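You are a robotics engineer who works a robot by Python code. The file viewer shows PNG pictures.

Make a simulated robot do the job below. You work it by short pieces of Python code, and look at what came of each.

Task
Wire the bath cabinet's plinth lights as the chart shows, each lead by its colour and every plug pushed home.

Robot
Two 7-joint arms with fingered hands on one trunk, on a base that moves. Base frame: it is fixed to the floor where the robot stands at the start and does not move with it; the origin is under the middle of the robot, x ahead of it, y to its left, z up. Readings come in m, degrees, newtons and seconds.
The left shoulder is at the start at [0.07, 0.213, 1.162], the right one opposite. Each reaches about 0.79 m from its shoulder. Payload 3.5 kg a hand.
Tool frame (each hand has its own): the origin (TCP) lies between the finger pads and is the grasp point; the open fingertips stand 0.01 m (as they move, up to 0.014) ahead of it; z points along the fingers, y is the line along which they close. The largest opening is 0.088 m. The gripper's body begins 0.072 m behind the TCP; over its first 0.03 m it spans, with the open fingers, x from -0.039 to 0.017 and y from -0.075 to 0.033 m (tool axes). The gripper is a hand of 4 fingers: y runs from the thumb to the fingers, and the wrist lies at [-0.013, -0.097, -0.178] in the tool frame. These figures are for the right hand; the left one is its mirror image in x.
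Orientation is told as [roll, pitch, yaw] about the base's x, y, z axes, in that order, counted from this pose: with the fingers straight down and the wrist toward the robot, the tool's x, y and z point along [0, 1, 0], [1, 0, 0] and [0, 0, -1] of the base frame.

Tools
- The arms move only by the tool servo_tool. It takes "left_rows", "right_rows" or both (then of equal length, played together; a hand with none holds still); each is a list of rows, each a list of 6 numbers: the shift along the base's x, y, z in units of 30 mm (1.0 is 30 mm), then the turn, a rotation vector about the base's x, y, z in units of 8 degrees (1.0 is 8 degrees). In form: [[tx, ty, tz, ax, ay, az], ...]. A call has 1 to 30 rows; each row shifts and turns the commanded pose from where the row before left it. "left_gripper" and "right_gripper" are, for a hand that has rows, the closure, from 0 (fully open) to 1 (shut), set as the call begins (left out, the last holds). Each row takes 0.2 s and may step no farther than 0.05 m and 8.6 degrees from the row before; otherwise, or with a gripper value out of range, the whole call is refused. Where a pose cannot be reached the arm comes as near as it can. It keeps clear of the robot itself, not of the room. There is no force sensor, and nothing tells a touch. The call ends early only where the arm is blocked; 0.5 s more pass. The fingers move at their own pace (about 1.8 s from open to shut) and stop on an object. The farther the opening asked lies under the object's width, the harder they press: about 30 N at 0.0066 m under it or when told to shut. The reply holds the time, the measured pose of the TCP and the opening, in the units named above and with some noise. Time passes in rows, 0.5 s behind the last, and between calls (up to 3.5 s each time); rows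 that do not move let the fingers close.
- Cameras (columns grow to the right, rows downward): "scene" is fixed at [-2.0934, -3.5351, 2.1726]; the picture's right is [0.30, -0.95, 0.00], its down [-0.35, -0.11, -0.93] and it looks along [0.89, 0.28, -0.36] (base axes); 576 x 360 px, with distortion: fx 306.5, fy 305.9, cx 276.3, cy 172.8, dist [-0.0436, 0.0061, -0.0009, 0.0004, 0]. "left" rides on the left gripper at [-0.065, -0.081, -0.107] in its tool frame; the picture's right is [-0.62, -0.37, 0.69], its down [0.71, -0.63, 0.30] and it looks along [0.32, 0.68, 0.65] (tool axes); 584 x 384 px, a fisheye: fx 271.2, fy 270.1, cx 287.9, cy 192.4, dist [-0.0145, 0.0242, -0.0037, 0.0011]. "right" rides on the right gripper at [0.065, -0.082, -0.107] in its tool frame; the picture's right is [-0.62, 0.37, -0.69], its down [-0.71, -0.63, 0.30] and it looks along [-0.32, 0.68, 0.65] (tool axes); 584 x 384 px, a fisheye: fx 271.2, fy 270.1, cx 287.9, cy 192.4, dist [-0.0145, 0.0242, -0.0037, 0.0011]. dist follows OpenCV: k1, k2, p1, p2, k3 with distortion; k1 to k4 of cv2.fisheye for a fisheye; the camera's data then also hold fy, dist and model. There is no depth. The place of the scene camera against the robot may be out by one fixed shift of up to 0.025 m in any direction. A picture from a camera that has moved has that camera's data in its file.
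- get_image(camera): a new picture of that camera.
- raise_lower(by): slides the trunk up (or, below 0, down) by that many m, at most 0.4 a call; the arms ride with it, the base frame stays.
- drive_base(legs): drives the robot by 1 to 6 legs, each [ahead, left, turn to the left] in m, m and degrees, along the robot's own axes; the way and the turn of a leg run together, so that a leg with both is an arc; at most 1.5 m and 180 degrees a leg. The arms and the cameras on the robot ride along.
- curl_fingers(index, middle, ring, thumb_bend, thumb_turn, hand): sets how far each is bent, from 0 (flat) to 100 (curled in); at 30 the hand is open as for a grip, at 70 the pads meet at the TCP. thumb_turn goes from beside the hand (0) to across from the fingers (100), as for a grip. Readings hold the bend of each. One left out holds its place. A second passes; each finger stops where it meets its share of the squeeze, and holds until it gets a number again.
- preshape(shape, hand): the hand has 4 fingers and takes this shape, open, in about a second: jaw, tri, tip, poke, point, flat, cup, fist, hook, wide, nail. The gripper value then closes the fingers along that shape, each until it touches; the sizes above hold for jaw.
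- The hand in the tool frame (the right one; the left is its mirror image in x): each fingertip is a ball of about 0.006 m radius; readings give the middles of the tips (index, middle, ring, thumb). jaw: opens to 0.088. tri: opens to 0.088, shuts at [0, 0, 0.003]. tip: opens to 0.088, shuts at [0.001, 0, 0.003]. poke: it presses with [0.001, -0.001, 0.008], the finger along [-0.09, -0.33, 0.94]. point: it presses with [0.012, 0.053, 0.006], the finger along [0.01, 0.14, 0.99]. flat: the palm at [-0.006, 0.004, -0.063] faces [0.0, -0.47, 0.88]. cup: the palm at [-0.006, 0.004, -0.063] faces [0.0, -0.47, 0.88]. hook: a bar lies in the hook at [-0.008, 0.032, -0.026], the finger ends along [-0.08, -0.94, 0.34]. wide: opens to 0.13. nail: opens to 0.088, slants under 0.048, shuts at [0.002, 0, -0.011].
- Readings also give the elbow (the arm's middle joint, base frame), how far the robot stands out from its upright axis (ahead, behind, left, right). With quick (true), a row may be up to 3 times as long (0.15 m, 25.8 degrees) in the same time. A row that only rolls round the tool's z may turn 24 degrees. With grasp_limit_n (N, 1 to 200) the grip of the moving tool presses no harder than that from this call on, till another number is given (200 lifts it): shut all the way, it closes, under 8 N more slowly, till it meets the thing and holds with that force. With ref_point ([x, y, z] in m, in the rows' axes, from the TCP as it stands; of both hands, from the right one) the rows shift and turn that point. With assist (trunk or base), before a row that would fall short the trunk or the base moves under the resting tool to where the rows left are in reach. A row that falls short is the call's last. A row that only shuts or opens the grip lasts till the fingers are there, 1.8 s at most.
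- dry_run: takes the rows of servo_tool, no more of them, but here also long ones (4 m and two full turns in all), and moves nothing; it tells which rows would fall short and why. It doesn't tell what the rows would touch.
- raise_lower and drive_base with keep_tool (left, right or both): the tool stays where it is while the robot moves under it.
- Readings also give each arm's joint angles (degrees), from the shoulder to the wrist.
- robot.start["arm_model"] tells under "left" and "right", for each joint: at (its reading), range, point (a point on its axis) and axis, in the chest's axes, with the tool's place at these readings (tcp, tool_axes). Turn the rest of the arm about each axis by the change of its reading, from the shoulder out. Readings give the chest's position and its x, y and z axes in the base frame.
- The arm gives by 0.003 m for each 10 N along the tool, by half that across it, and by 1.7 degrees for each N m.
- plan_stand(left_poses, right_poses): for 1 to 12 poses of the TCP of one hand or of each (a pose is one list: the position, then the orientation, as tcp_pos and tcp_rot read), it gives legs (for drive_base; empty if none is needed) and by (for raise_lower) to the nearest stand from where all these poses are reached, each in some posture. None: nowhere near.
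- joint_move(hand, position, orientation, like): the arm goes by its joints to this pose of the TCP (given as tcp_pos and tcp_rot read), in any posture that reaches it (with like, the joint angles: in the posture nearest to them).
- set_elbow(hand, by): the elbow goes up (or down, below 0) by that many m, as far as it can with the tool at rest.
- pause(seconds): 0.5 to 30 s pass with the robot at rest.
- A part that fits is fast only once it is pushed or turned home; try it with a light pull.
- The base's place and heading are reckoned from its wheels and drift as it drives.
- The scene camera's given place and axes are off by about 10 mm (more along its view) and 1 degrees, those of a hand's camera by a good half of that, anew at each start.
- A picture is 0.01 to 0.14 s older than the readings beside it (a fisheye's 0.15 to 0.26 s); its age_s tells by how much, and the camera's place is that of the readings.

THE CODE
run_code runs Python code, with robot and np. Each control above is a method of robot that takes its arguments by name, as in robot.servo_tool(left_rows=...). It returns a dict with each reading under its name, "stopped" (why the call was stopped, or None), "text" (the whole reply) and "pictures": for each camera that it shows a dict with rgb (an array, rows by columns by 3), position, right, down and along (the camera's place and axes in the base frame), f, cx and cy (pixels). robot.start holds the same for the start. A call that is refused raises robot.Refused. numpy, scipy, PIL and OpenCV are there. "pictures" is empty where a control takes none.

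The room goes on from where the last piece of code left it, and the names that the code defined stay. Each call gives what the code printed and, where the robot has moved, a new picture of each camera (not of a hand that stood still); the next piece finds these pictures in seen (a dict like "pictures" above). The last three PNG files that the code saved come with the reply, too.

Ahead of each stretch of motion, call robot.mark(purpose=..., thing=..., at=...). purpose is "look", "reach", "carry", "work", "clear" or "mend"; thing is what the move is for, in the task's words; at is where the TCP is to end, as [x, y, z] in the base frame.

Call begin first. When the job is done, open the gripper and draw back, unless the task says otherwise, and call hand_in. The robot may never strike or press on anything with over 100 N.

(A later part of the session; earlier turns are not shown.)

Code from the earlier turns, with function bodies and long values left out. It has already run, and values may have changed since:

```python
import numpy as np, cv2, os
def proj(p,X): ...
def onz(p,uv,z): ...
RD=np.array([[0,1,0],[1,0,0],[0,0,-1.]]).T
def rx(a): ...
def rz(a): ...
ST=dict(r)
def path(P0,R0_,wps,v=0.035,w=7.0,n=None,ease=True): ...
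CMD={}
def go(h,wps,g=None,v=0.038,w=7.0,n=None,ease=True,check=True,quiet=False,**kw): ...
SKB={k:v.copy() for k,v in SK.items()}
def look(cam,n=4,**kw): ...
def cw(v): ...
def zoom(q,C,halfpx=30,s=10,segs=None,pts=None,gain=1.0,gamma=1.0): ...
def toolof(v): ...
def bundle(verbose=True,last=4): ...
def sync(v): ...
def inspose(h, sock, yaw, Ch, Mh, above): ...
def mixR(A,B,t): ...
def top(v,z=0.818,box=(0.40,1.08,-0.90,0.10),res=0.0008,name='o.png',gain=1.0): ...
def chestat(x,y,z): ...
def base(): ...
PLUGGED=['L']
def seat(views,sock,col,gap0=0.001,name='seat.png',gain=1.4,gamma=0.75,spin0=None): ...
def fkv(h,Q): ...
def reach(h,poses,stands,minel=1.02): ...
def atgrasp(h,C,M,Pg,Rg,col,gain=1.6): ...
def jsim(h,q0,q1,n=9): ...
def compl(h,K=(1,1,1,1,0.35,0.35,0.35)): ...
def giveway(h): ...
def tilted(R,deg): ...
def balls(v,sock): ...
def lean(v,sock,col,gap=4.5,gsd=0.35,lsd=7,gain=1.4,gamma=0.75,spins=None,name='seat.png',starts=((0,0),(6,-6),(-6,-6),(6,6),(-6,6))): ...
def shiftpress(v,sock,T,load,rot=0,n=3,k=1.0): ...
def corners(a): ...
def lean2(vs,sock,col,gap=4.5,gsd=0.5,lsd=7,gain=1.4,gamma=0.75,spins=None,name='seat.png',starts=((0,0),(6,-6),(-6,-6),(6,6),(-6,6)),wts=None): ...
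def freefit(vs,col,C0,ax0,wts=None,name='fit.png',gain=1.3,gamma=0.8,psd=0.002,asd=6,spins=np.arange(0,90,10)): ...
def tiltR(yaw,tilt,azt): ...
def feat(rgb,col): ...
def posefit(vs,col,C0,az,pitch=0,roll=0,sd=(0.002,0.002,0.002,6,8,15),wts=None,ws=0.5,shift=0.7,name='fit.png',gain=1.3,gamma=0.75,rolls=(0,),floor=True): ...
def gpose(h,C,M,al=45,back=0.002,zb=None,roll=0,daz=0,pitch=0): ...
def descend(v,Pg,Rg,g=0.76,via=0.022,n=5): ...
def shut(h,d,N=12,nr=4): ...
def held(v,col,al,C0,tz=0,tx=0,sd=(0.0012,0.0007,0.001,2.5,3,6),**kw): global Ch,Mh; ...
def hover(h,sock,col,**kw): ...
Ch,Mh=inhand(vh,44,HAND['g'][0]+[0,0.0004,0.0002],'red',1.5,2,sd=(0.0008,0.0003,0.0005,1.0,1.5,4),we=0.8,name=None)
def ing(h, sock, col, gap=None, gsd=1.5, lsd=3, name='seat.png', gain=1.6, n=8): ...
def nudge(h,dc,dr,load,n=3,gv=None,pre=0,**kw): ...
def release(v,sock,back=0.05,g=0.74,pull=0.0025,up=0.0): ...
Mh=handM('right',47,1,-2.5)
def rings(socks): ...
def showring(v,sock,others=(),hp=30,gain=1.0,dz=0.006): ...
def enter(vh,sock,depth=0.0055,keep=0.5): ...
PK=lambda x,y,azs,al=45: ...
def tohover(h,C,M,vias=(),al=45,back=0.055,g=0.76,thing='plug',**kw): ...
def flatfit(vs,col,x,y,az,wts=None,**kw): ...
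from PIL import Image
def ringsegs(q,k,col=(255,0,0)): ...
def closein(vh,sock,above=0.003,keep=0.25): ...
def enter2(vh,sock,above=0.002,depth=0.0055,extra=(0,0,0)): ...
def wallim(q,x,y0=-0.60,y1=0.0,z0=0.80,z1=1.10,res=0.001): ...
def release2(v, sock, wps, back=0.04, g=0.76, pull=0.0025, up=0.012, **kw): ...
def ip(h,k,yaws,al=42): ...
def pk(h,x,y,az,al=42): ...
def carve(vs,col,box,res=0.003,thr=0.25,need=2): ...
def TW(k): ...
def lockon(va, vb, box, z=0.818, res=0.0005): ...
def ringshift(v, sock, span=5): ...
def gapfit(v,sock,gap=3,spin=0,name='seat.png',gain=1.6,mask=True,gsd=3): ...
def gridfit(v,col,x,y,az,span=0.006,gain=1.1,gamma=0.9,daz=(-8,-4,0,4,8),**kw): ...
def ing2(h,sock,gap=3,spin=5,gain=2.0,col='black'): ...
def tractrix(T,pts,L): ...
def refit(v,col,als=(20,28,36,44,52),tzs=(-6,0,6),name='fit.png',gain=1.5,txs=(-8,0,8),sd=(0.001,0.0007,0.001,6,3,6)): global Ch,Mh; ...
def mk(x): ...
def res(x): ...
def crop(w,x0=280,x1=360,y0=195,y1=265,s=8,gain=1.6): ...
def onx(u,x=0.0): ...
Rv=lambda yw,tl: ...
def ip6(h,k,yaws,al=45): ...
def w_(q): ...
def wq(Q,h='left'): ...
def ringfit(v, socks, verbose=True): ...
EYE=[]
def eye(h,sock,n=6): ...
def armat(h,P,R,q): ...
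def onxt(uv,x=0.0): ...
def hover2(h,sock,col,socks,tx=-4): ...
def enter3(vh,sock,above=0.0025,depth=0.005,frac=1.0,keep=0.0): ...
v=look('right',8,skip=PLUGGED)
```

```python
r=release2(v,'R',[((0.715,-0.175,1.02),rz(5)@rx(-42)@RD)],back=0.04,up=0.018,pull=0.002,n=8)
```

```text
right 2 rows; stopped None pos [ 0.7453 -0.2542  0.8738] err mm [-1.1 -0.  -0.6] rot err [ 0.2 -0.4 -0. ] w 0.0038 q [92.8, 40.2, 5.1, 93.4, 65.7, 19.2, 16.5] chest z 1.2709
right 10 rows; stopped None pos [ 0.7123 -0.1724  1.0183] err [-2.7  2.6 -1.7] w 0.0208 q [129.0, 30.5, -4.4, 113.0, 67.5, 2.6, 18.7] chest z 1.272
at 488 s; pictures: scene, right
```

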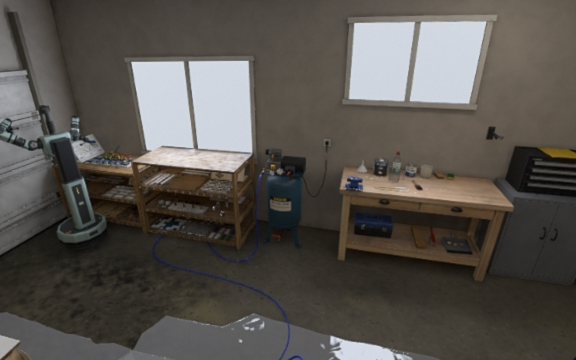

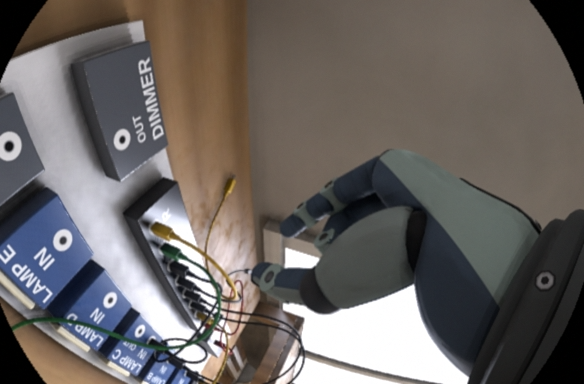

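```python
v=look('right',8,skip=PLUGGED); bundle(last=1); seat([v],'R','yellow'); vR2=v
q=cw(v); Image.fromarray(zoom(q,(170,262),120,4,gain=1.2)).save('r.png')
top(v,box=(0.45,1.10,-0.75,0.05),res=0.0008,gain=1.1)
```

```text
right 4 ['E', 'D', 'COUT', 'DIMMER']
('left', [-4.1, 3.7, 0.6], [-0.22, -0.25, 0.21]) ('right', [1.1, -0.2, 3.4], [0.65, -0.56, -0.22]) sd [[0.2, 0.2, 0.3], [0.2, 0.2, 0.2]]
stand 12 [ -3.52 -23.87  -2.99] z 0.8581
  right 12 4 rms 0.03 max 0.04 [-0.4  0.  -0.2] [ 0.04  0.01 -0.  ]
R gap mm 0.2 lean -0.6 0.2 spin 80
at 488 s; pictures: seat.png, r.png, o.png
```

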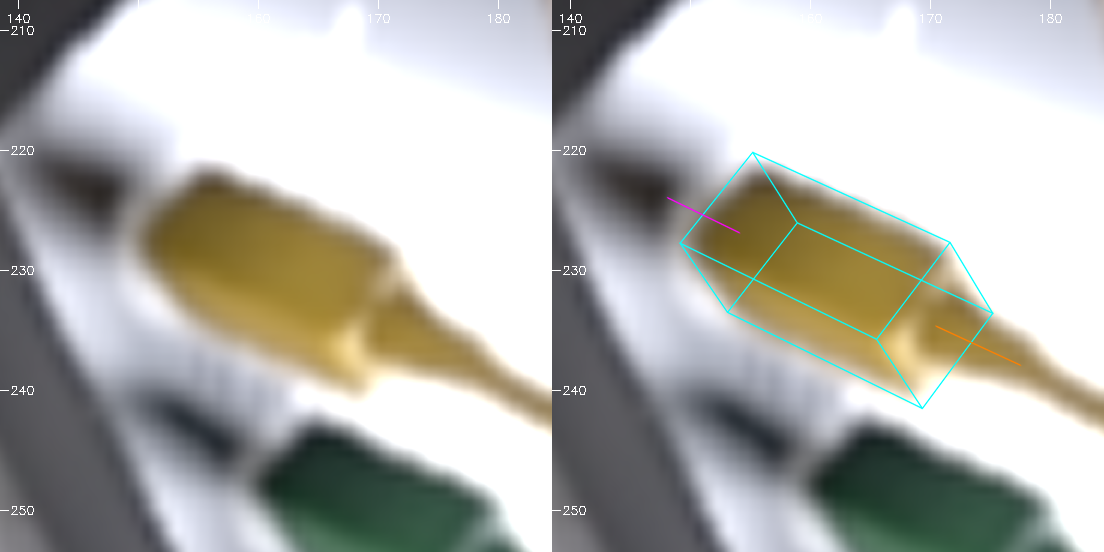

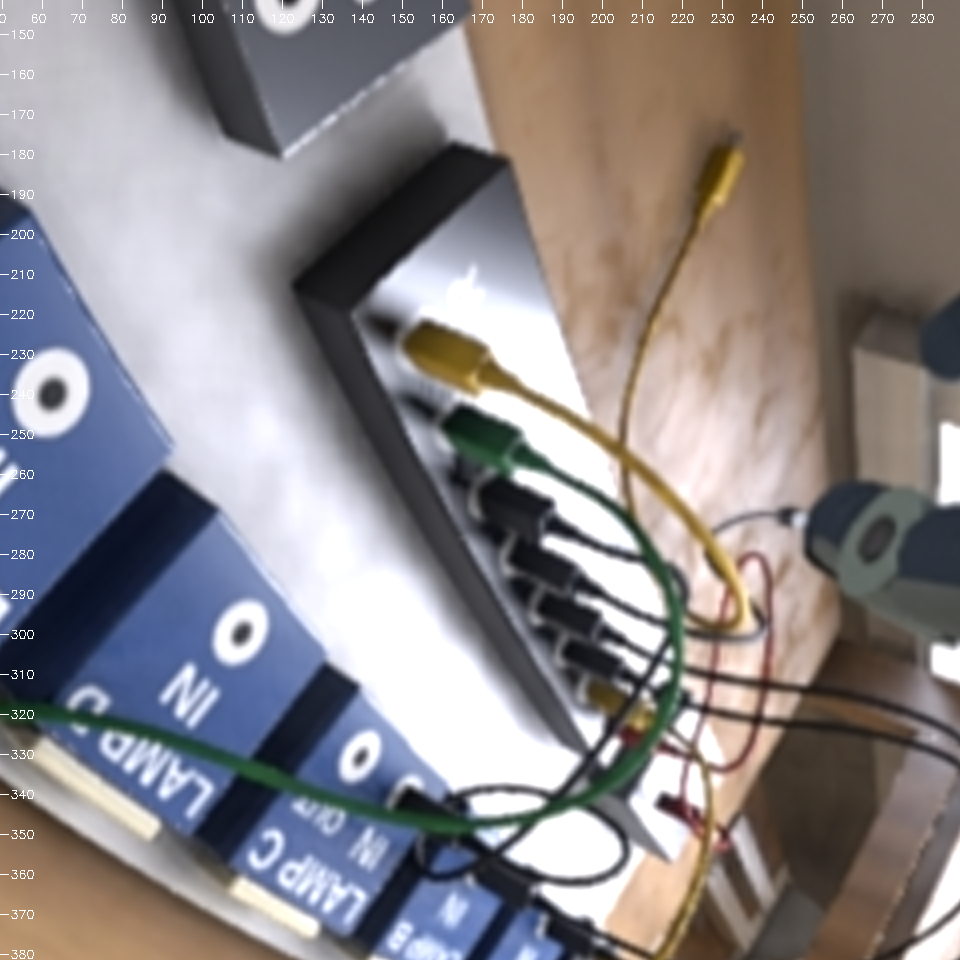

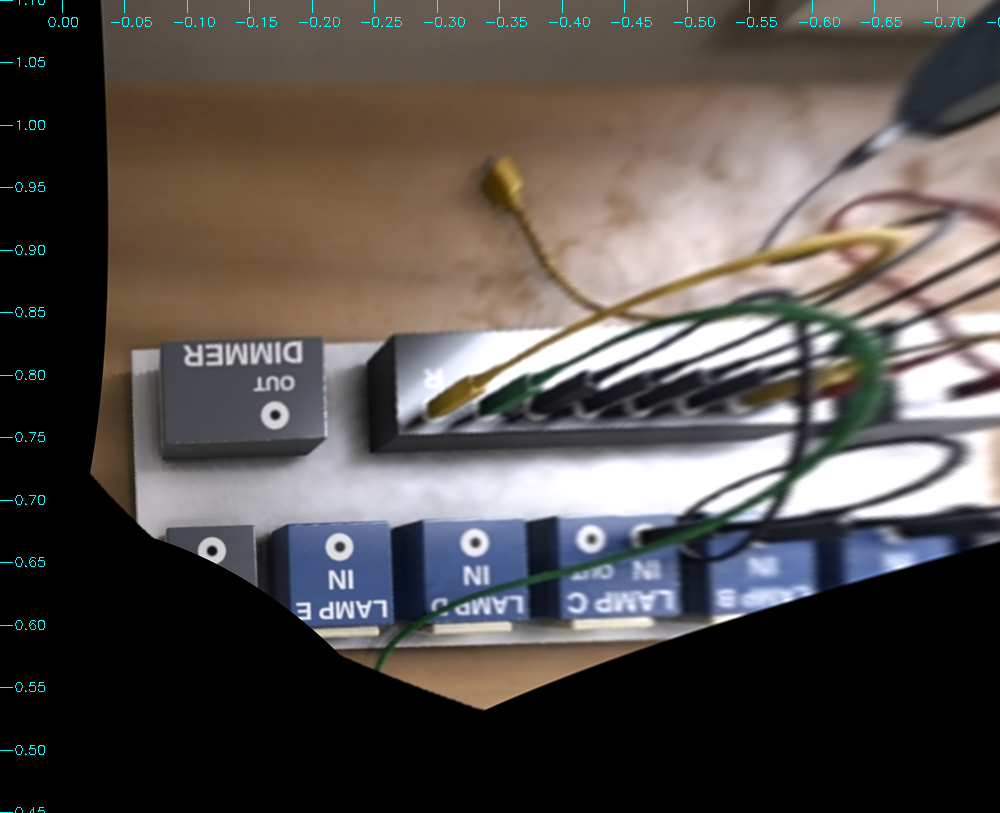

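```python
X=onz(cw(v),(230,186),0.818); CY2,MY2=gridfit(v,'yellow',X[0],X[1],25,span=0.008,gain=1.3,daz=(-12,-6,0,6,12))
robot.mark(purpose='reach',thing='green and orange leads on the front strip',at=[0.57,-0.06,1.05])
r=go('right',[((0.57,-0.06,1.05),rz(-8)@rx(-36)@RD)],v=0.038)
```

```text
yellow centre [ 0.9532 -0.3514  0.8181] az 18.1 pitch 2.9 roll 0.3 shifts [] costs [(-242.2, 0)]
right 7 rows; stopped None pos [ 0.5706 -0.0585  1.0504] err mm [0.6 1.5 0.4] rot err [-0.1 -0.1  0.1] w 0.0208 q [129.0, 5.6, 9.9, 108.8, 66.6, -32.7, 39.6] chest z 1.2713
at 490 s; pictures: scene, right, fit.png
```

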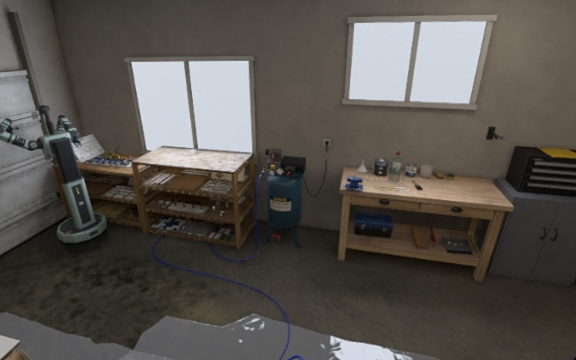

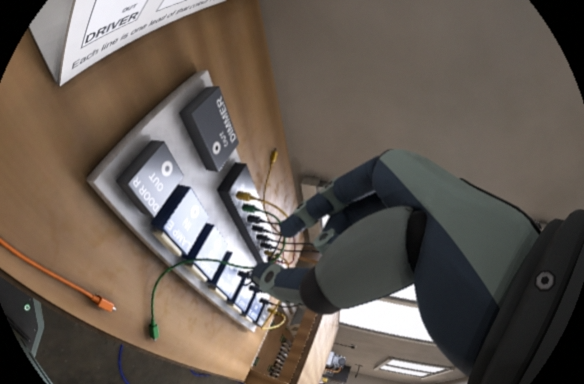

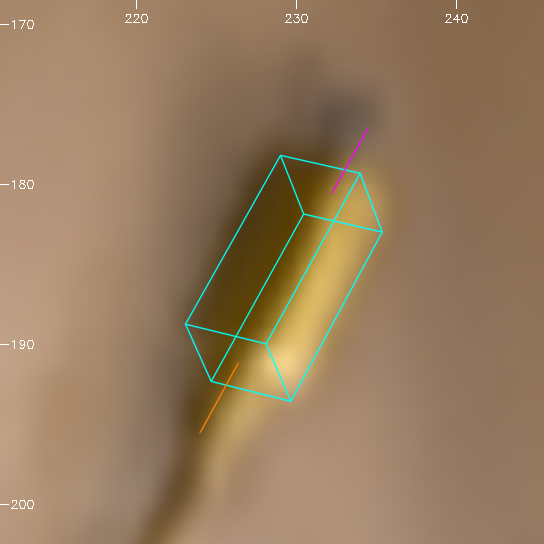

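```python
v=look('right',8,skip=PLUGGED); vF=v
top(v,box=(0.36,0.85,-0.55,0.10),res=0.0006,gain=1.2)
X=onz(cw(v),(154,332),0.818); CG2,MG2=gridfit(v,'green',X[0],X[1],-140,span=0.008,gain=1.4,daz=(-20,-10,0,10,20),name='fg.png')
X=onz(cw(v),(105,304),0.818); CO2,MO2=gridfit(v,'orange',X[0],X[1],-85,span=0.008,gain=1.3,daz=(-12,-6,0,6,12),name='fo.png')
```

```text
right 2 ['E', 'DIMMER']
green centre [ 0.4858 -0.3066  0.818 ] az -126.2 pitch 2.6 roll -0.2 shifts [] costs [(-294.7, 0)]
orange centre [ 0.4842 -0.1854  0.8182] az -85.1 pitch 0.7 roll 3.8 shifts [] costs [(-253.9, 4)]
at 490 s; pictures: o.png, fg.png, fo.png
```

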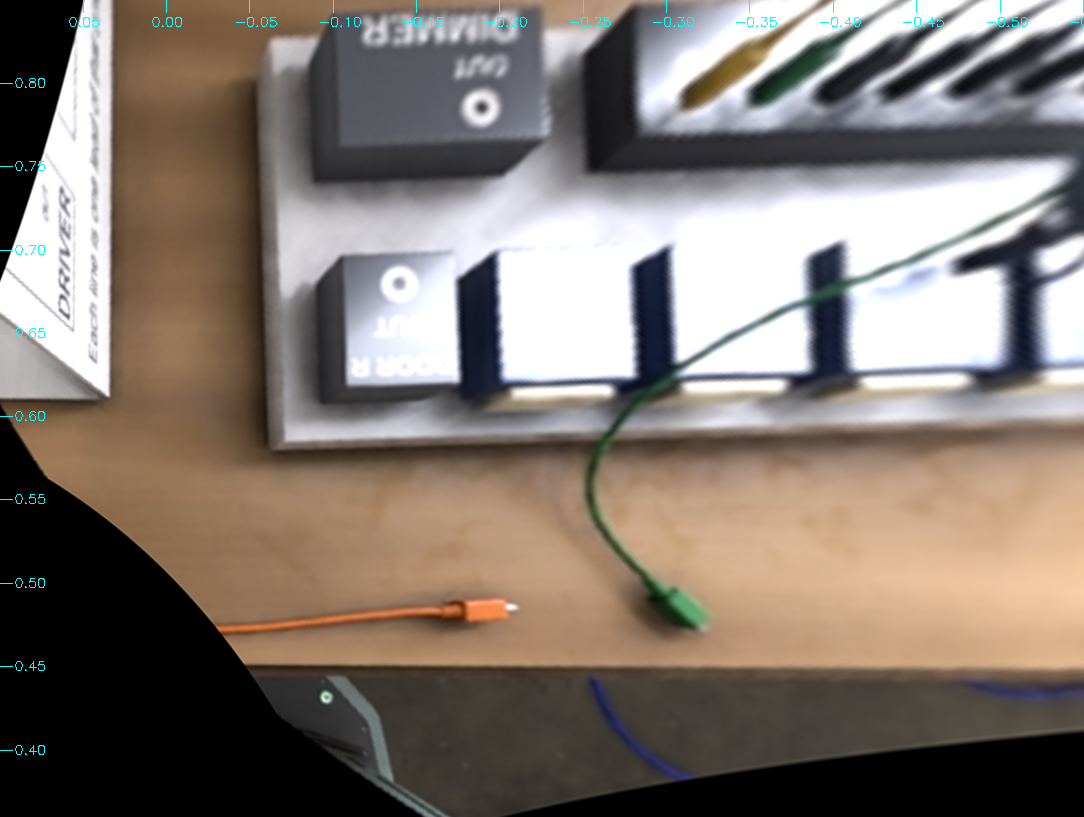

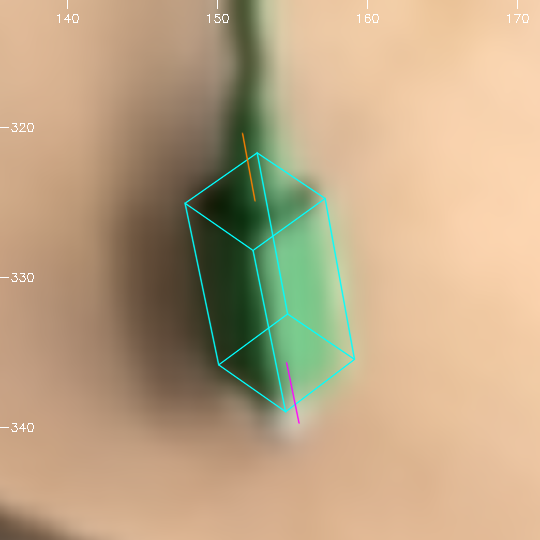

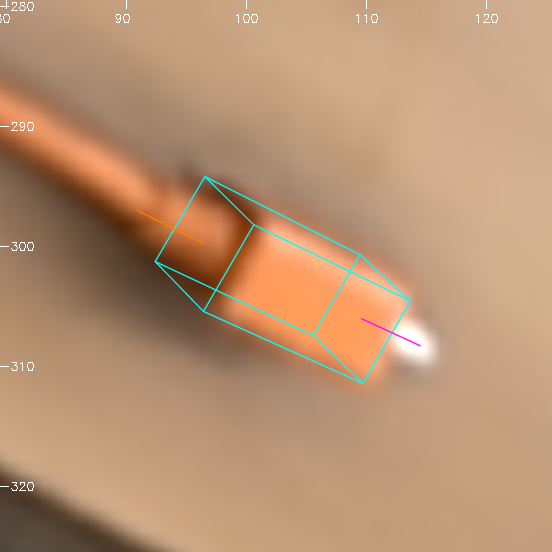

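```python
b=base(); st=[(b[0],b[1],b[2],1.271)]
for nm,(C_,M_) in dict(green=(CG2,MG2),yellow=(CY2,MY2)).items():
    for al in (44,36):
        Pg,Rg=gpose('right',C_,M_,al); sc,Q=reach('right',[(Pg,Rg)],st); print(nm,al,np.round(sc),np.round(Q)); armat('right',Pg,Rg,Q[0,0])
Pg,Rg=gpose('right',CG2,MG2,44); P0,R0_=CMD['right']
Rm=[rz(40)@rx(-10)@RD,rz(95)@rx(20)@RD]
wps=[((0.54,-0.13,1.04),Rm[0]),((0.52,-0.21,0.98),Rm[1]),(Pg-Rg[:,2]*0.035+[0,0,0.025],Rg)]
rows=path(P0,R0_,wps,v=0.04,w=8); print(len(rows)); print(robot.dry_run(right_rows=rows)['text'])
q=ST['right_joint angles']
for P_,R_ in wps+[(Pg,Rg)]: q=armat('right',P_,R_,q)
```

```text
green 44 [[52.]] [[[  85.   61.   -3.   92.  -14.  -51. -114.]]]
q [  85.   61.   -3.   92.  -14.  -51. -114.] e 0.0000 elbow [ 0.63 -0.23  1.23] j5 [ 0.65 -0.26  1.01] wrist [ 0.64 -0.25  0.94] j7 [ 0.6  -0.26  0.91]
green 36 [[46.]] [[[  94.   66.   -8.   98.   -9.  -43. -123.]]]
q [  93.   66.   -8.   98.   -9.  -43. -123.] e 0.0000 elbow [ 0.64 -0.26  1.25] j5 [ 0.64 -0.27  1.03] wrist [ 0.63 -0.27  0.96] j7 [ 0.59 -0.27  0.92]
yellow 44 [[26.]] [[[ 58.  59.  11.  46.  23.  12. 104.]]]
q [ 58.  59.  11.  46.  23.  12. 104.] e 0.0000 elbow [ 0.62 -0.25  1.16] j5 [ 0.75 -0.27  0.99] wrist [ 0.79 -0.3   0.94] j7 [ 0.83 -0.32  0.91]
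yellow 36 [[24.]] [[[61. 59.  7. 44. 20.  2. 99.]]]
q [61. 59.  7. 44. 20.  1. 99.] e 0.0000 elbow [ 0.62 -0.25  1.17] j5 [ 0.77 -0.27  1.  ] wrist [ 0.81 -0.3   0.96] j7 [ 0.85 -0.32  0.92]
23
right hand would fall short: row 5, 6, 7, 8, 9, 10, 11, 12, 13, 14, 15, 16, 17, 18, 19 (row 5: joint 4 at its end (1 is at the shoulder); short by 0.004 m and 2.0 degrees; another posture of the arm reaches the last pose; with assist the robot looks for a place from which the rows are in reach)
right fingertips at the last pose, as now bent (base frame): [[0.487, -0.275, 0.867], [0.524, -0.258, 0.894], [0.535, -0.248, 0.889], [0.515, -0.295, 0.868]]
q [145.  62.  27. 141.  81.  17.   8.] e 0.0630 elbow [ 0.62 -0.27  1.38] j5 [ 0.49 -0.11  1.29] wrist [ 0.51 -0.11  1.22] j7 [ 0.53 -0.11  1.17]
q [ 122.  141.   69.  130.   81.  -15. -109.] e 0.0000 elbow [ 0.49 -0.52  1.15] j5 [ 0.61 -0.34  1.2 ] wrist [ 0.6  -0.3   1.14] j7 [ 0.58 -0.27  1.1 ]
q [ 167.  103.  -24.   88.   81.  -36. -157.] e 0.0000 elbow [ 0.62 -0.37  1.19] j5 [ 0.68 -0.21  1.05] wrist [ 0.66 -0.23  0.99] j7 [ 0.61 -0.24  0.96]
q [ 167.  113.  -24.   79.   81.  -28. -165.] e 0.0176 elbow [ 0.6  -0.37  1.15] j5 [ 0.68 -0.23  1.  ] wrist [ 0.65 -0.25  0.94] j7 [ 0.6  -0.25  0.9 ]
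at 490 s; pictures: scene
```

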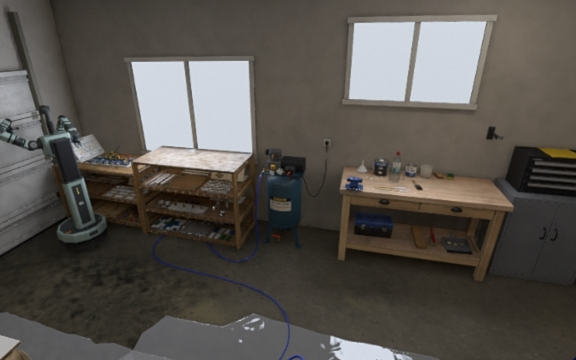

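```python
def trace(qa,pa,qb,pb,zs=np.arange(0.81,1.10,0.002)):
    pb=np.array(pb,float); pb=np.concatenate([a+(b_-a)*np.linspace(0,1,20)[:,None] for a,b_ in zip(pb[:-1],pb[1:])]); out=[]
    for uv in pa:
        X=np.array([onz(qa,uv,z) for z in zs]); d=np.linalg.norm(proj(qb,X)[:,None]-pb[None],axis=2).min(1); i=d.argmin(); out.append(X[i]); print(uv,np.round(X[i],3),'%.1f'%d[i])
    return np.array(out)
Image.fromarray(zoom(cw(vF),(235,250),90,6,gain=1.2)).save('t.png')
pb=[(183,257),(200,265),(212,277),(219,295),(217,315),(205,335),(185,345),(160,348),(140,343),(110,333),(80,324),(55,318),(30,321),(12,329)]
Gc=trace(cw(vF),[(153,300),(160,278),(175,265),(195,260),(215,261),(235,265),(250,267)],cw(vR2),pb)
q0=np.array(ST['right_joint angles']); Pg,Rg=gpose('right',CG2,MG2,41); Ph=Pg-Rg[:,2]*0.03+[0,0,0.028]
q1=armat('right',Ph,Rg,[95,62,-5,100,-12,-48,-118]); jsim('right',q0,q1,7)
```

```text
(153, 300) [ 0.529 -0.277  0.81 ] 32.8
(160, 278) [ 0.562 -0.253  0.82 ] 3.1
(175, 265) [ 0.588 -0.239  0.844] 1.4
(195, 260) [ 0.61  -0.25   0.862] 0.2
(215, 261) [ 0.626 -0.267  0.882] 0.5
(235, 265) [ 0.64  -0.295  0.9  ] 0.5
(250, 267) [ 0.65  -0.309  0.918] 0.5
q [ 110.   62.  -20.  102.   -8.  -50. -118.] e 0.0000 elbow [ 0.63 -0.24  1.29] j5 [ 0.66 -0.25  1.07] wrist [ 0.65 -0.24  1.  ] j7 [ 0.61 -0.25  0.96]
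  tcp [ 0.575 -0.063  1.052] rpy [-36.  -0.  -8.] wrist [0.49 0.04 1.2 ] j5 [0.43 0.05 1.24] elbow [ 0.44 -0.06  1.44]
  tcp [ 0.562 -0.103  1.007] rpy [-48.  29.  -0.] wrist [0.54 0.02 1.17] j5 [0.49 0.03 1.22] elbow [ 0.49 -0.08  1.42]
  tcp [ 0.55  -0.143  0.974] rpy [-45.  58.  14.] wrist [ 0.58 -0.02  1.13] j5 [ 0.55 -0.    1.19] elbow [ 0.53 -0.1   1.39]
  tcp [ 0.539 -0.182  0.946] rpy [15. 72. 82.] wrist [ 0.61 -0.06  1.09] j5 [ 0.59 -0.05  1.16] elbow [ 0.57 -0.12  1.37]
  tcp [ 0.528 -0.22   0.919] rpy [ 54.  51. 129.] wrist [ 0.64 -0.11  1.05] j5 [ 0.63 -0.11  1.12] elbow [ 0.6  -0.16  1.34]
  tcp [ 0.516 -0.256  0.893] rpy [ 53.  24. 139.] wrist [ 0.65 -0.18  1.02] j5 [ 0.65 -0.17  1.09] elbow [ 0.62 -0.2   1.31]
  tcp [ 0.5   -0.287  0.871] rpy [ 41.  -0. 144.] wrist [ 0.65 -0.24  1.  ] j5 [ 0.66 -0.25  1.07] elbow [ 0.63 -0.24  1.29]
at 490 s; pictures: t.png
```

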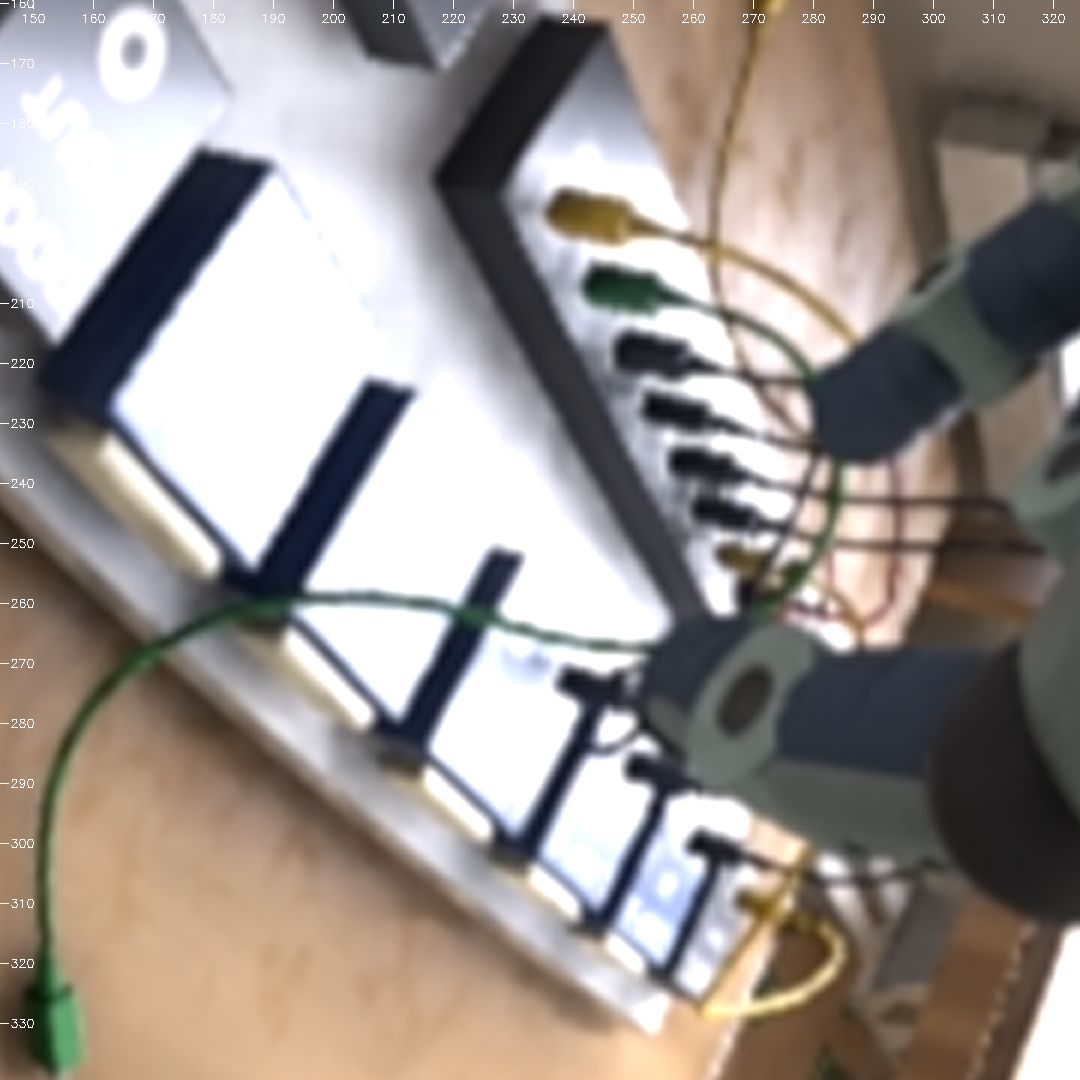

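```python
def jwps(h,q0,q1,ts):
    b=base(); A=rz(-b[2]); c_=chestat(b[0],b[1],ST['chest position'][2]); t=np.array(ts)[:,None]
    p_,r_,_,_=fkv(h,np.array(q0)*(1-t)+np.array(q1)*t); return [(p_[i]@A+c_,A.T@r_[i]) for i in range(len(ts))]
C,M=CG2.copy(),MG2.copy()
wps=jwps('right',q0,q1,[0.2,0.4,0.6,0.8])
wps=[(P_,mixR(R_,mixR(CMD['right'][1],Rg,t),0.25)) for (P_,R_),t in zip(wps,[0.2,0.4,0.6,0.8])]+[(Ph,Rg)]
rows=path(*CMD['right'],wps,v=0.04,w=8); print(len(rows),robot.dry_run(right_rows=rows)['text'][:300])
robot.mark(purpose='reach',thing='green lead, plug for DIMMER OUT',at=list(map(float,Pg)))
r=go('right',wps,g=0.76,v=0.04,w=8); print(ST['right_elbow'])
```

```text
23 every row is in reach
right fingertips at the last pose, as now bent (base frame): [[0.484, -0.278, 0.868], [0.52, -0.263, 0.896], [0.532, -0.252, 0.892], [0.512, -0.298, 0.868]]
right 23 rows; stopped None pos [ 0.4989 -0.2874  0.8707] err mm [-0.6 -0.5  0.1] rot err [-0.1 -0.2 -0.6] w 0.0208 q [113.1, 63.8, -20.8, 101.9, -3.2, -50.8, -120.6] chest z 1.2705
[0.6343, -0.2535, 1.2934]
at 496 s; pictures: scene, right
```

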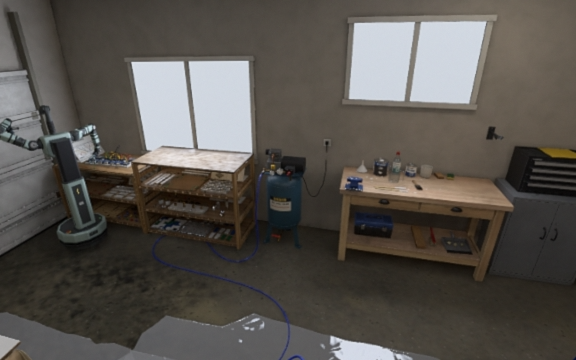

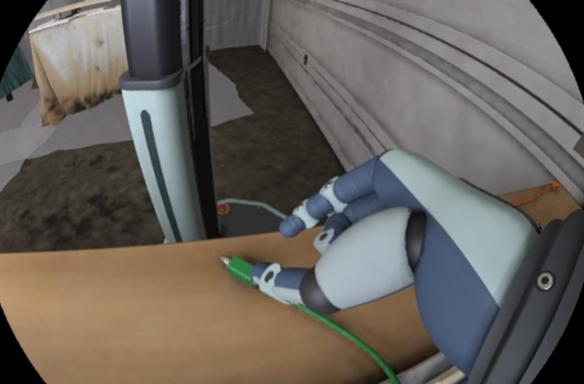

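```python
v=look('right',8,skip=list(SKB)); C,M=gridfit(v,'green',C[0],C[1],-128,span=0.007,gain=1.1,daz=(-12,-8,-4,0,4,8))
```

```text
right 0 []
green centre [ 0.4837 -0.3055  0.8183] az -133.0 pitch 1.6 roll 4.0 shifts [] costs [(-268.3, 4)]
at 496 s; pictures: fit.png
```

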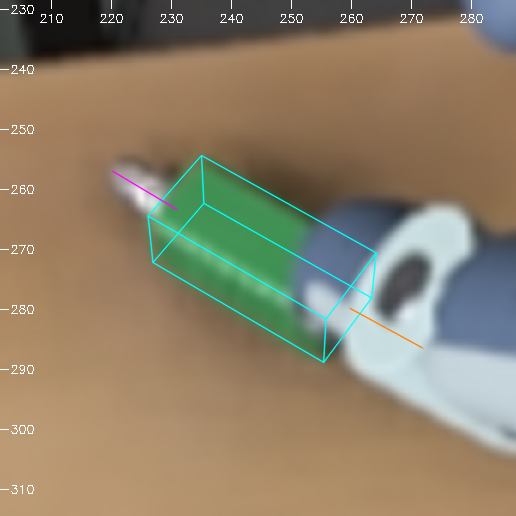

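```python
M=rz(-131.5); Pg,Rg=gpose('right',C,M,43,0.0025,zb=0.8182); r=descend(v,Pg,Rg,n=4)
```

```text
right 4 rows; stopped None pos [ 0.4873 -0.3014  0.8216] err mm [ 0.8 -0.   1.5] rot err [0.  0.4 0.1] w 0.0213 q [87.5, 68.2, 0.1, 92.3, -6.8, -51.2, -117.3] chest z 1.2698
at 497 s; pictures: scene, right
```

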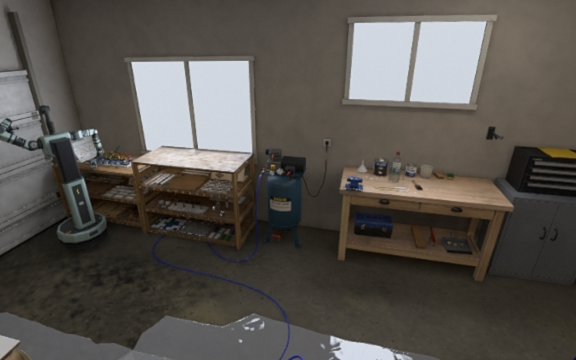

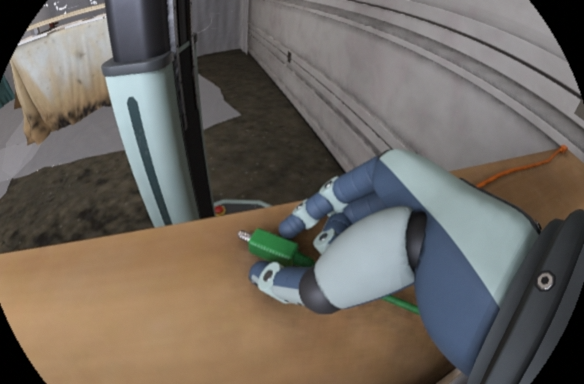

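```python
dfix=atgrasp('right',C,M,Pg,Rg,'green',gain=1.2)
```

```text
right 0 []
hand is off by (readings) mm [0.3 0.2 1.3] | plug seen along/across/az [-0.2  0.8 -0.9] -> fix [ 0.7 -0.3 -1.3]
at 497 s; pictures: t.png
```

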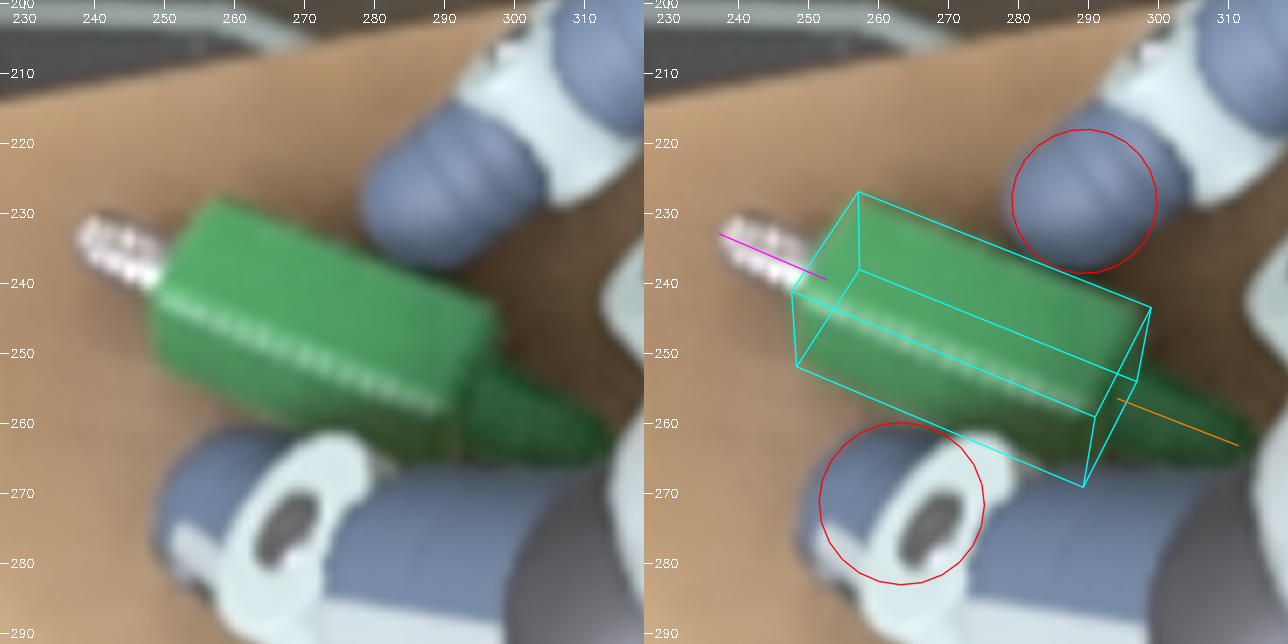

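```python
r=shut('right',dfix*[1,1,0.6],N=14)
```

```text
right 4 rows; stopped None pos [ 0.4852 -0.2993  0.8224] err [-2.   2.4  3.1] w 0.0028 q [87.2, 68.2, 0.5, 92.1, -7.1, -51.7, -117.3] chest z 1.271
at 498 s; pictures: scene, right
```

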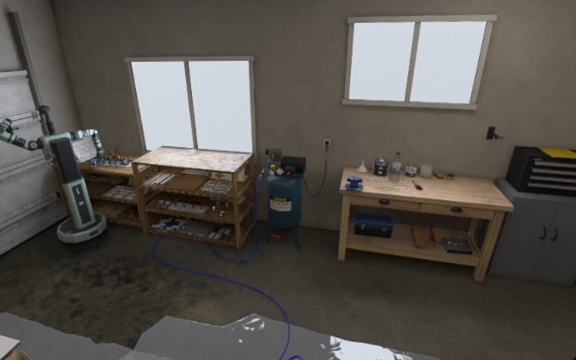

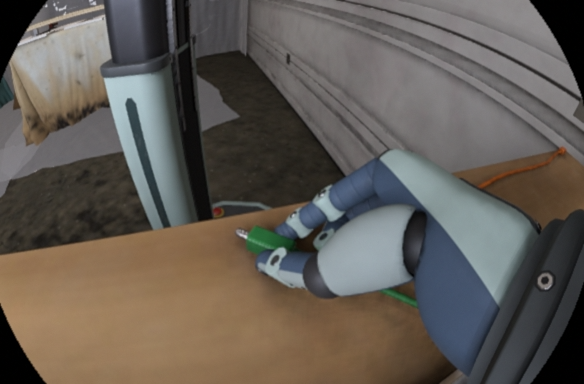

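```python
v=look('right',6,skip=list(SKB)); held(v,'green',43,Rg.T@(C-Pg),0,0,gain=1.2,sd=(0.0012,0.0007,0.001,2.5,3,3)); print(ST['right_fingertips'])
q0=np.array(ST['right_joint angles'])
for yaw in (10,20,30):
    Ph,Rh=inspose('right','DIMMER',yaw,Ch,Mh,0.008); q1=armat('right',Ph,Rh,[99,40,0,95,60,20,15]); print('cam',np.round(Ph+Rh@[0.065,-0.082,-0.107],3))
Ph,Rh=inspose('right','DIMMER',20,Ch,Mh,0.008); q1=armat('right',Ph+[0,0,0.04],Rh,[99,40,0,95,60,20,15]); jsim('right',q0,q1,7)
```

```text
right 0 []
in hand: d(mm) [1.9 0.3 0.7] alpha,tz,tx [47.2  2.7 -1.3] tip [0.0186 0.0008 0.0229]
pinch on the plug: along -4.4, side 0.5, up 0.2 mm
[[0.0002, 0.0112, 0.0042], [-0.0073, -0.0032, -0.0407], [-0.0213, -0.0057, -0.0483], [0.0013, -0.0084, 0.0031]]
q [101.  34.   7.  88.  62.   7.  10.] e 0.0000 elbow [ 0.57 -0.1   1.29] j5 [ 0.59 -0.02  1.09] wrist [ 0.64 -0.06  1.04] j7 [ 0.67 -0.08  1.01]
cam [ 0.644 -0.045  0.934]
q [103.  34.   4.  95.  59.  17.   8.] e 0.0000 elbow [ 0.57 -0.1   1.3 ] j5 [ 0.58 -0.04  1.09] wrist [ 0.62 -0.08  1.04] j7 [ 0.66 -0.09  1.01]
cam [ 0.627 -0.064  0.934]
q [105.  34.   1. 102.  54.  28.   5.] e 0.0000 elbow [ 0.57 -0.11  1.31] j5 [ 0.58 -0.06  1.09] wrist [ 0.61 -0.1   1.04] j7 [ 0.65 -0.11  1.01]
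cam [ 0.614 -0.086  0.934]
q [112.  35.   2. 101.  61.  17.   7.] e 0.0000 elbow [ 0.57 -0.12  1.34] j5 [ 0.58 -0.04  1.13] wrist [ 0.62 -0.08  1.08] j7 [ 0.66 -0.09  1.05]
  tcp [ 0.49  -0.302  0.823] rpy [ 43.  -1. 139.] wrist [ 0.65 -0.27  0.94] j5 [ 0.65 -0.28  1.02] elbow [ 0.64 -0.27  1.24]
  tcp [ 0.512 -0.292  0.813] rpy [ 48.  24. 132.] wrist [ 0.65 -0.23  0.95] j5 [ 0.65 -0.23  1.02] elbow [ 0.63 -0.24  1.25]
  tcp [ 0.543 -0.28   0.811] rpy [ 42.  48. 118.] wrist [ 0.64 -0.2   0.97] j5 [ 0.64 -0.18  1.04] elbow [ 0.63 -0.21  1.26]
  tcp [ 0.585 -0.262  0.819] rpy [ 8. 62. 80.] wrist [ 0.64 -0.16  0.99] j5 [ 0.63 -0.14  1.06] elbow [ 0.62 -0.18  1.27]
  tcp [ 0.636 -0.236  0.84 ] rpy [-33.  51.  37.] wrist [ 0.63 -0.13  1.01] j5 [ 0.62 -0.1   1.08] elbow [ 0.61 -0.16  1.29]
  tcp [ 0.692 -0.199  0.877] rpy [-44.  28.  23.] wrist [ 0.63 -0.1   1.04] j5 [ 0.6  -0.07  1.1 ] elbow [ 0.59 -0.14  1.31]
  tcp [ 0.744 -0.15   0.936] rpy [-43.   3.  20.] wrist [ 0.62 -0.08  1.08] j5 [ 0.58 -0.04  1.13] elbow [ 0.57 -0.12  1.34]
at 498 s; pictures: fit.png
```

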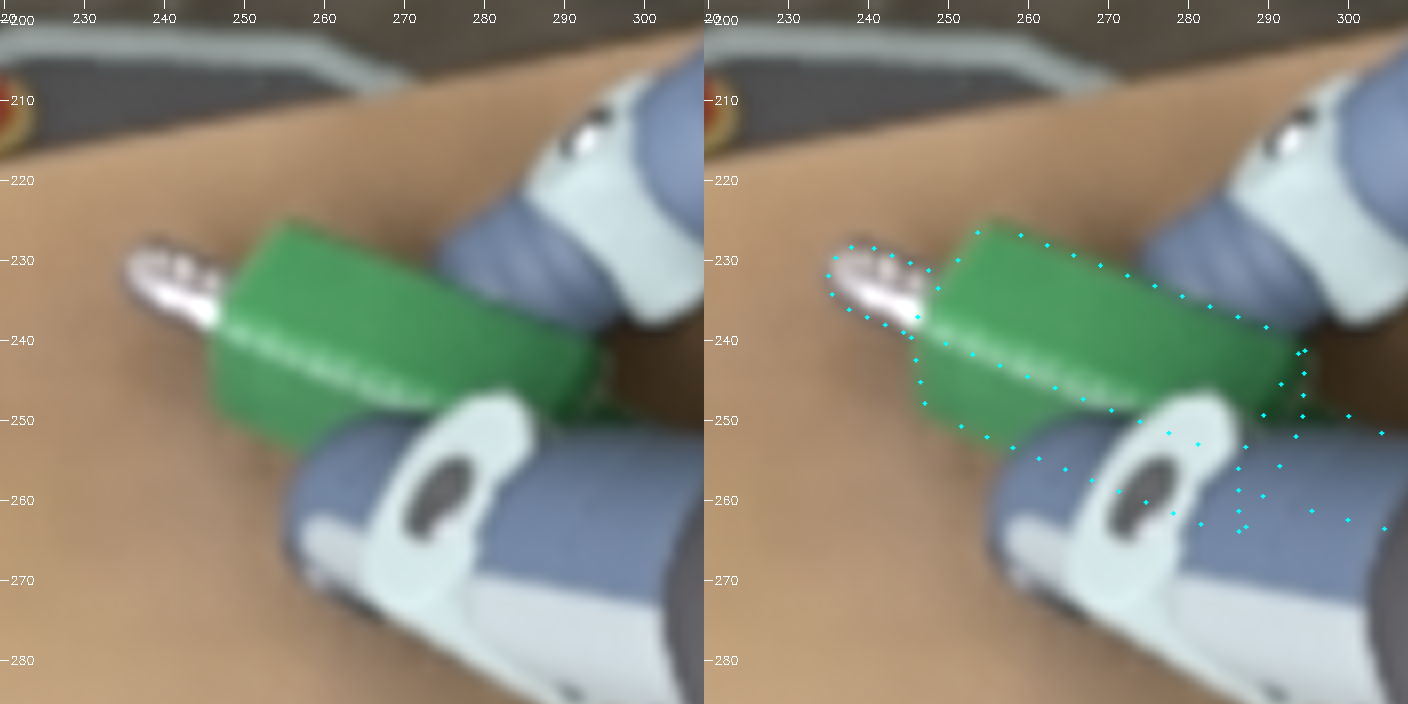

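```python
sync(v); P0,R0_=CMD['right']; Ph,Rh=inspose('right','DIMMER',8,Ch,Mh,0.008)
q1=armat('right',Ph+[0,0,0.02],Rh,[99,40,0,95,60,20,15]); ts=[0.06,0.33,0.62,0.9]
Rs=[mixR(R_,mixR(R0_,Rh,t),0.6) for (P_,R_),t in zip(jwps('right',q0,q1,ts),ts)]
wps=list(zip([(0.49,-0.295,0.86),(0.545,-0.24,0.95),(0.63,-0.17,0.99),(0.72,-0.147,0.965)],Rs))+[(Ph+[0,0,0.018],Rh),(Ph,Rh)]
robot.mark(purpose='carry',thing='green plug to DIMMER OUT',at=list(map(float,Ph)))
r=go('right',wps,v=0.03,w=7.2); print(ST['right_elbow'])
```

```text
q [105.  34.   6.  90.  64.   5.  10.] e 0.0000 elbow [ 0.57 -0.11  1.31] j5 [ 0.6  -0.02  1.11] wrist [ 0.64 -0.05  1.06] j7 [ 0.67 -0.08  1.03]
right 23 rows; stopped None pos [ 0.7467 -0.151   0.8921] err mm [ 2.5 -1.1 -3.5] rot err [-0.   0.5 -0.5] w 0.0033 q [100.3, 21.4, -11.1, 88.9, 44.5, -4.3, 20.2] chest z 1.2696
[0.5288, -0.0616, 1.2915]
at 504 s; pictures: scene, right
```

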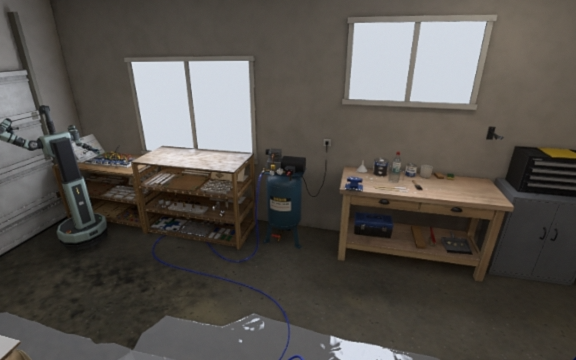

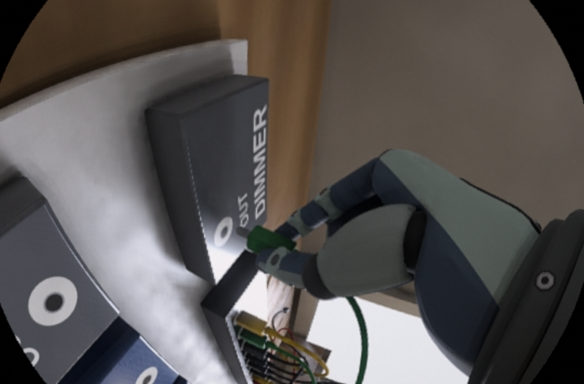

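```python
vh=hover2('right','DIMMER','green',['DIMMER','DOORR','E'],tx=-2)
```

```text
right 1 ['DOORR']
('left', [-4.1, 3.7, 0.6], [-0.22, -0.25, 0.21]) ('right', [1.1, -0.2, 3.4], [0.64, -0.56, -0.22]) sd [[0.2, 0.2, 0.3], [0.2, 0.2, 0.2]]
stand 12 [ -3.32 -23.84  -2.99] z 0.8581
  right 12 1 rms 0.0 max 0.0 [ 0.4 -0.1  0.1] [-0.   -0.01  0.01]
ringfit [ 0.4 -0.9 -0.6] [0.04 0.03 0.02] camera at [ 0.6571 -0.0446  0.9308]
in hand: d(mm) [-0.4 -0.1  0.4] alpha,tz,tx [44.2  4.5 -2.3] tip [0.0189 0.0014 0.0221]
pinch on the plug: along -4.0, side 0.7, up 0.8 mm
tip - socket (mm) [ 5.1 -0.9  5.2] axis [ 0.018  0.053 -0.998]
uhz: index [14.4 -2.1 29.8] thumb [-4.5 -1.  31.2] mid [ 5.  -1.6 30.5] | tool [1.4 9.6 4. ] [ 1.9 -9.4  3. ] | hand-cmd xyz [ 4.9 -1.7 -3.2]
at 504 s; pictures: fit.png, t.png
```

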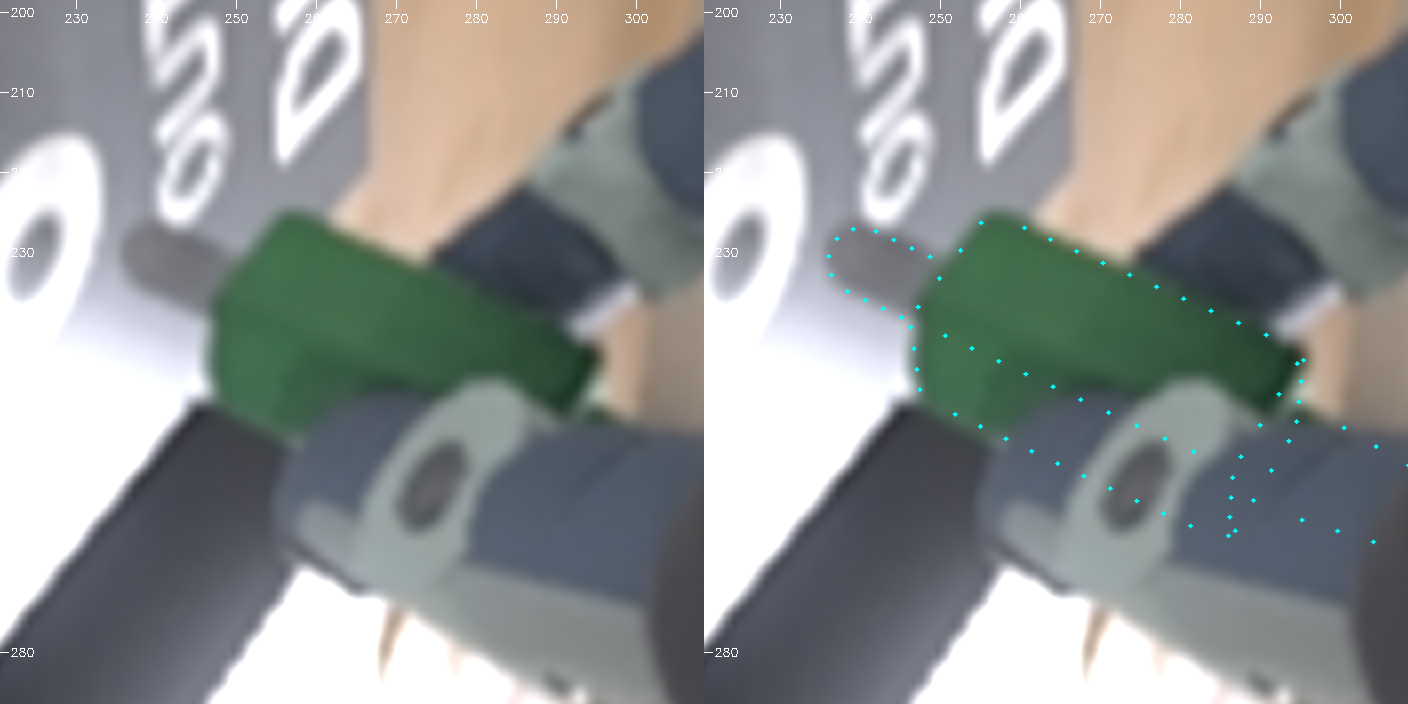

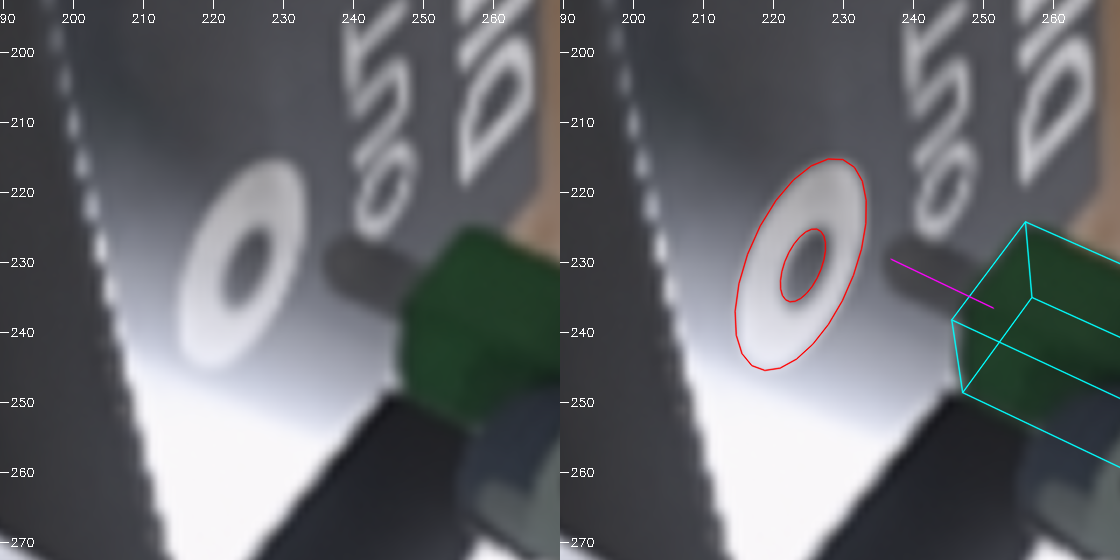

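```python
r=closein(vh,'DIMMER',above=0.0035,keep=0.0)
```

```text
right 3 rows; stopped None pos [ 0.7406 -0.1491  0.8905] err mm [-4.   0.1 -0. ] rot err [-0.  -0.1 -0.2] w 0.0033 q [98.5, 19.6, -10.6, 87.1, 45.8, -7.6, 18.9] chest z 1.2696
at 505 s; pictures: scene, right
```

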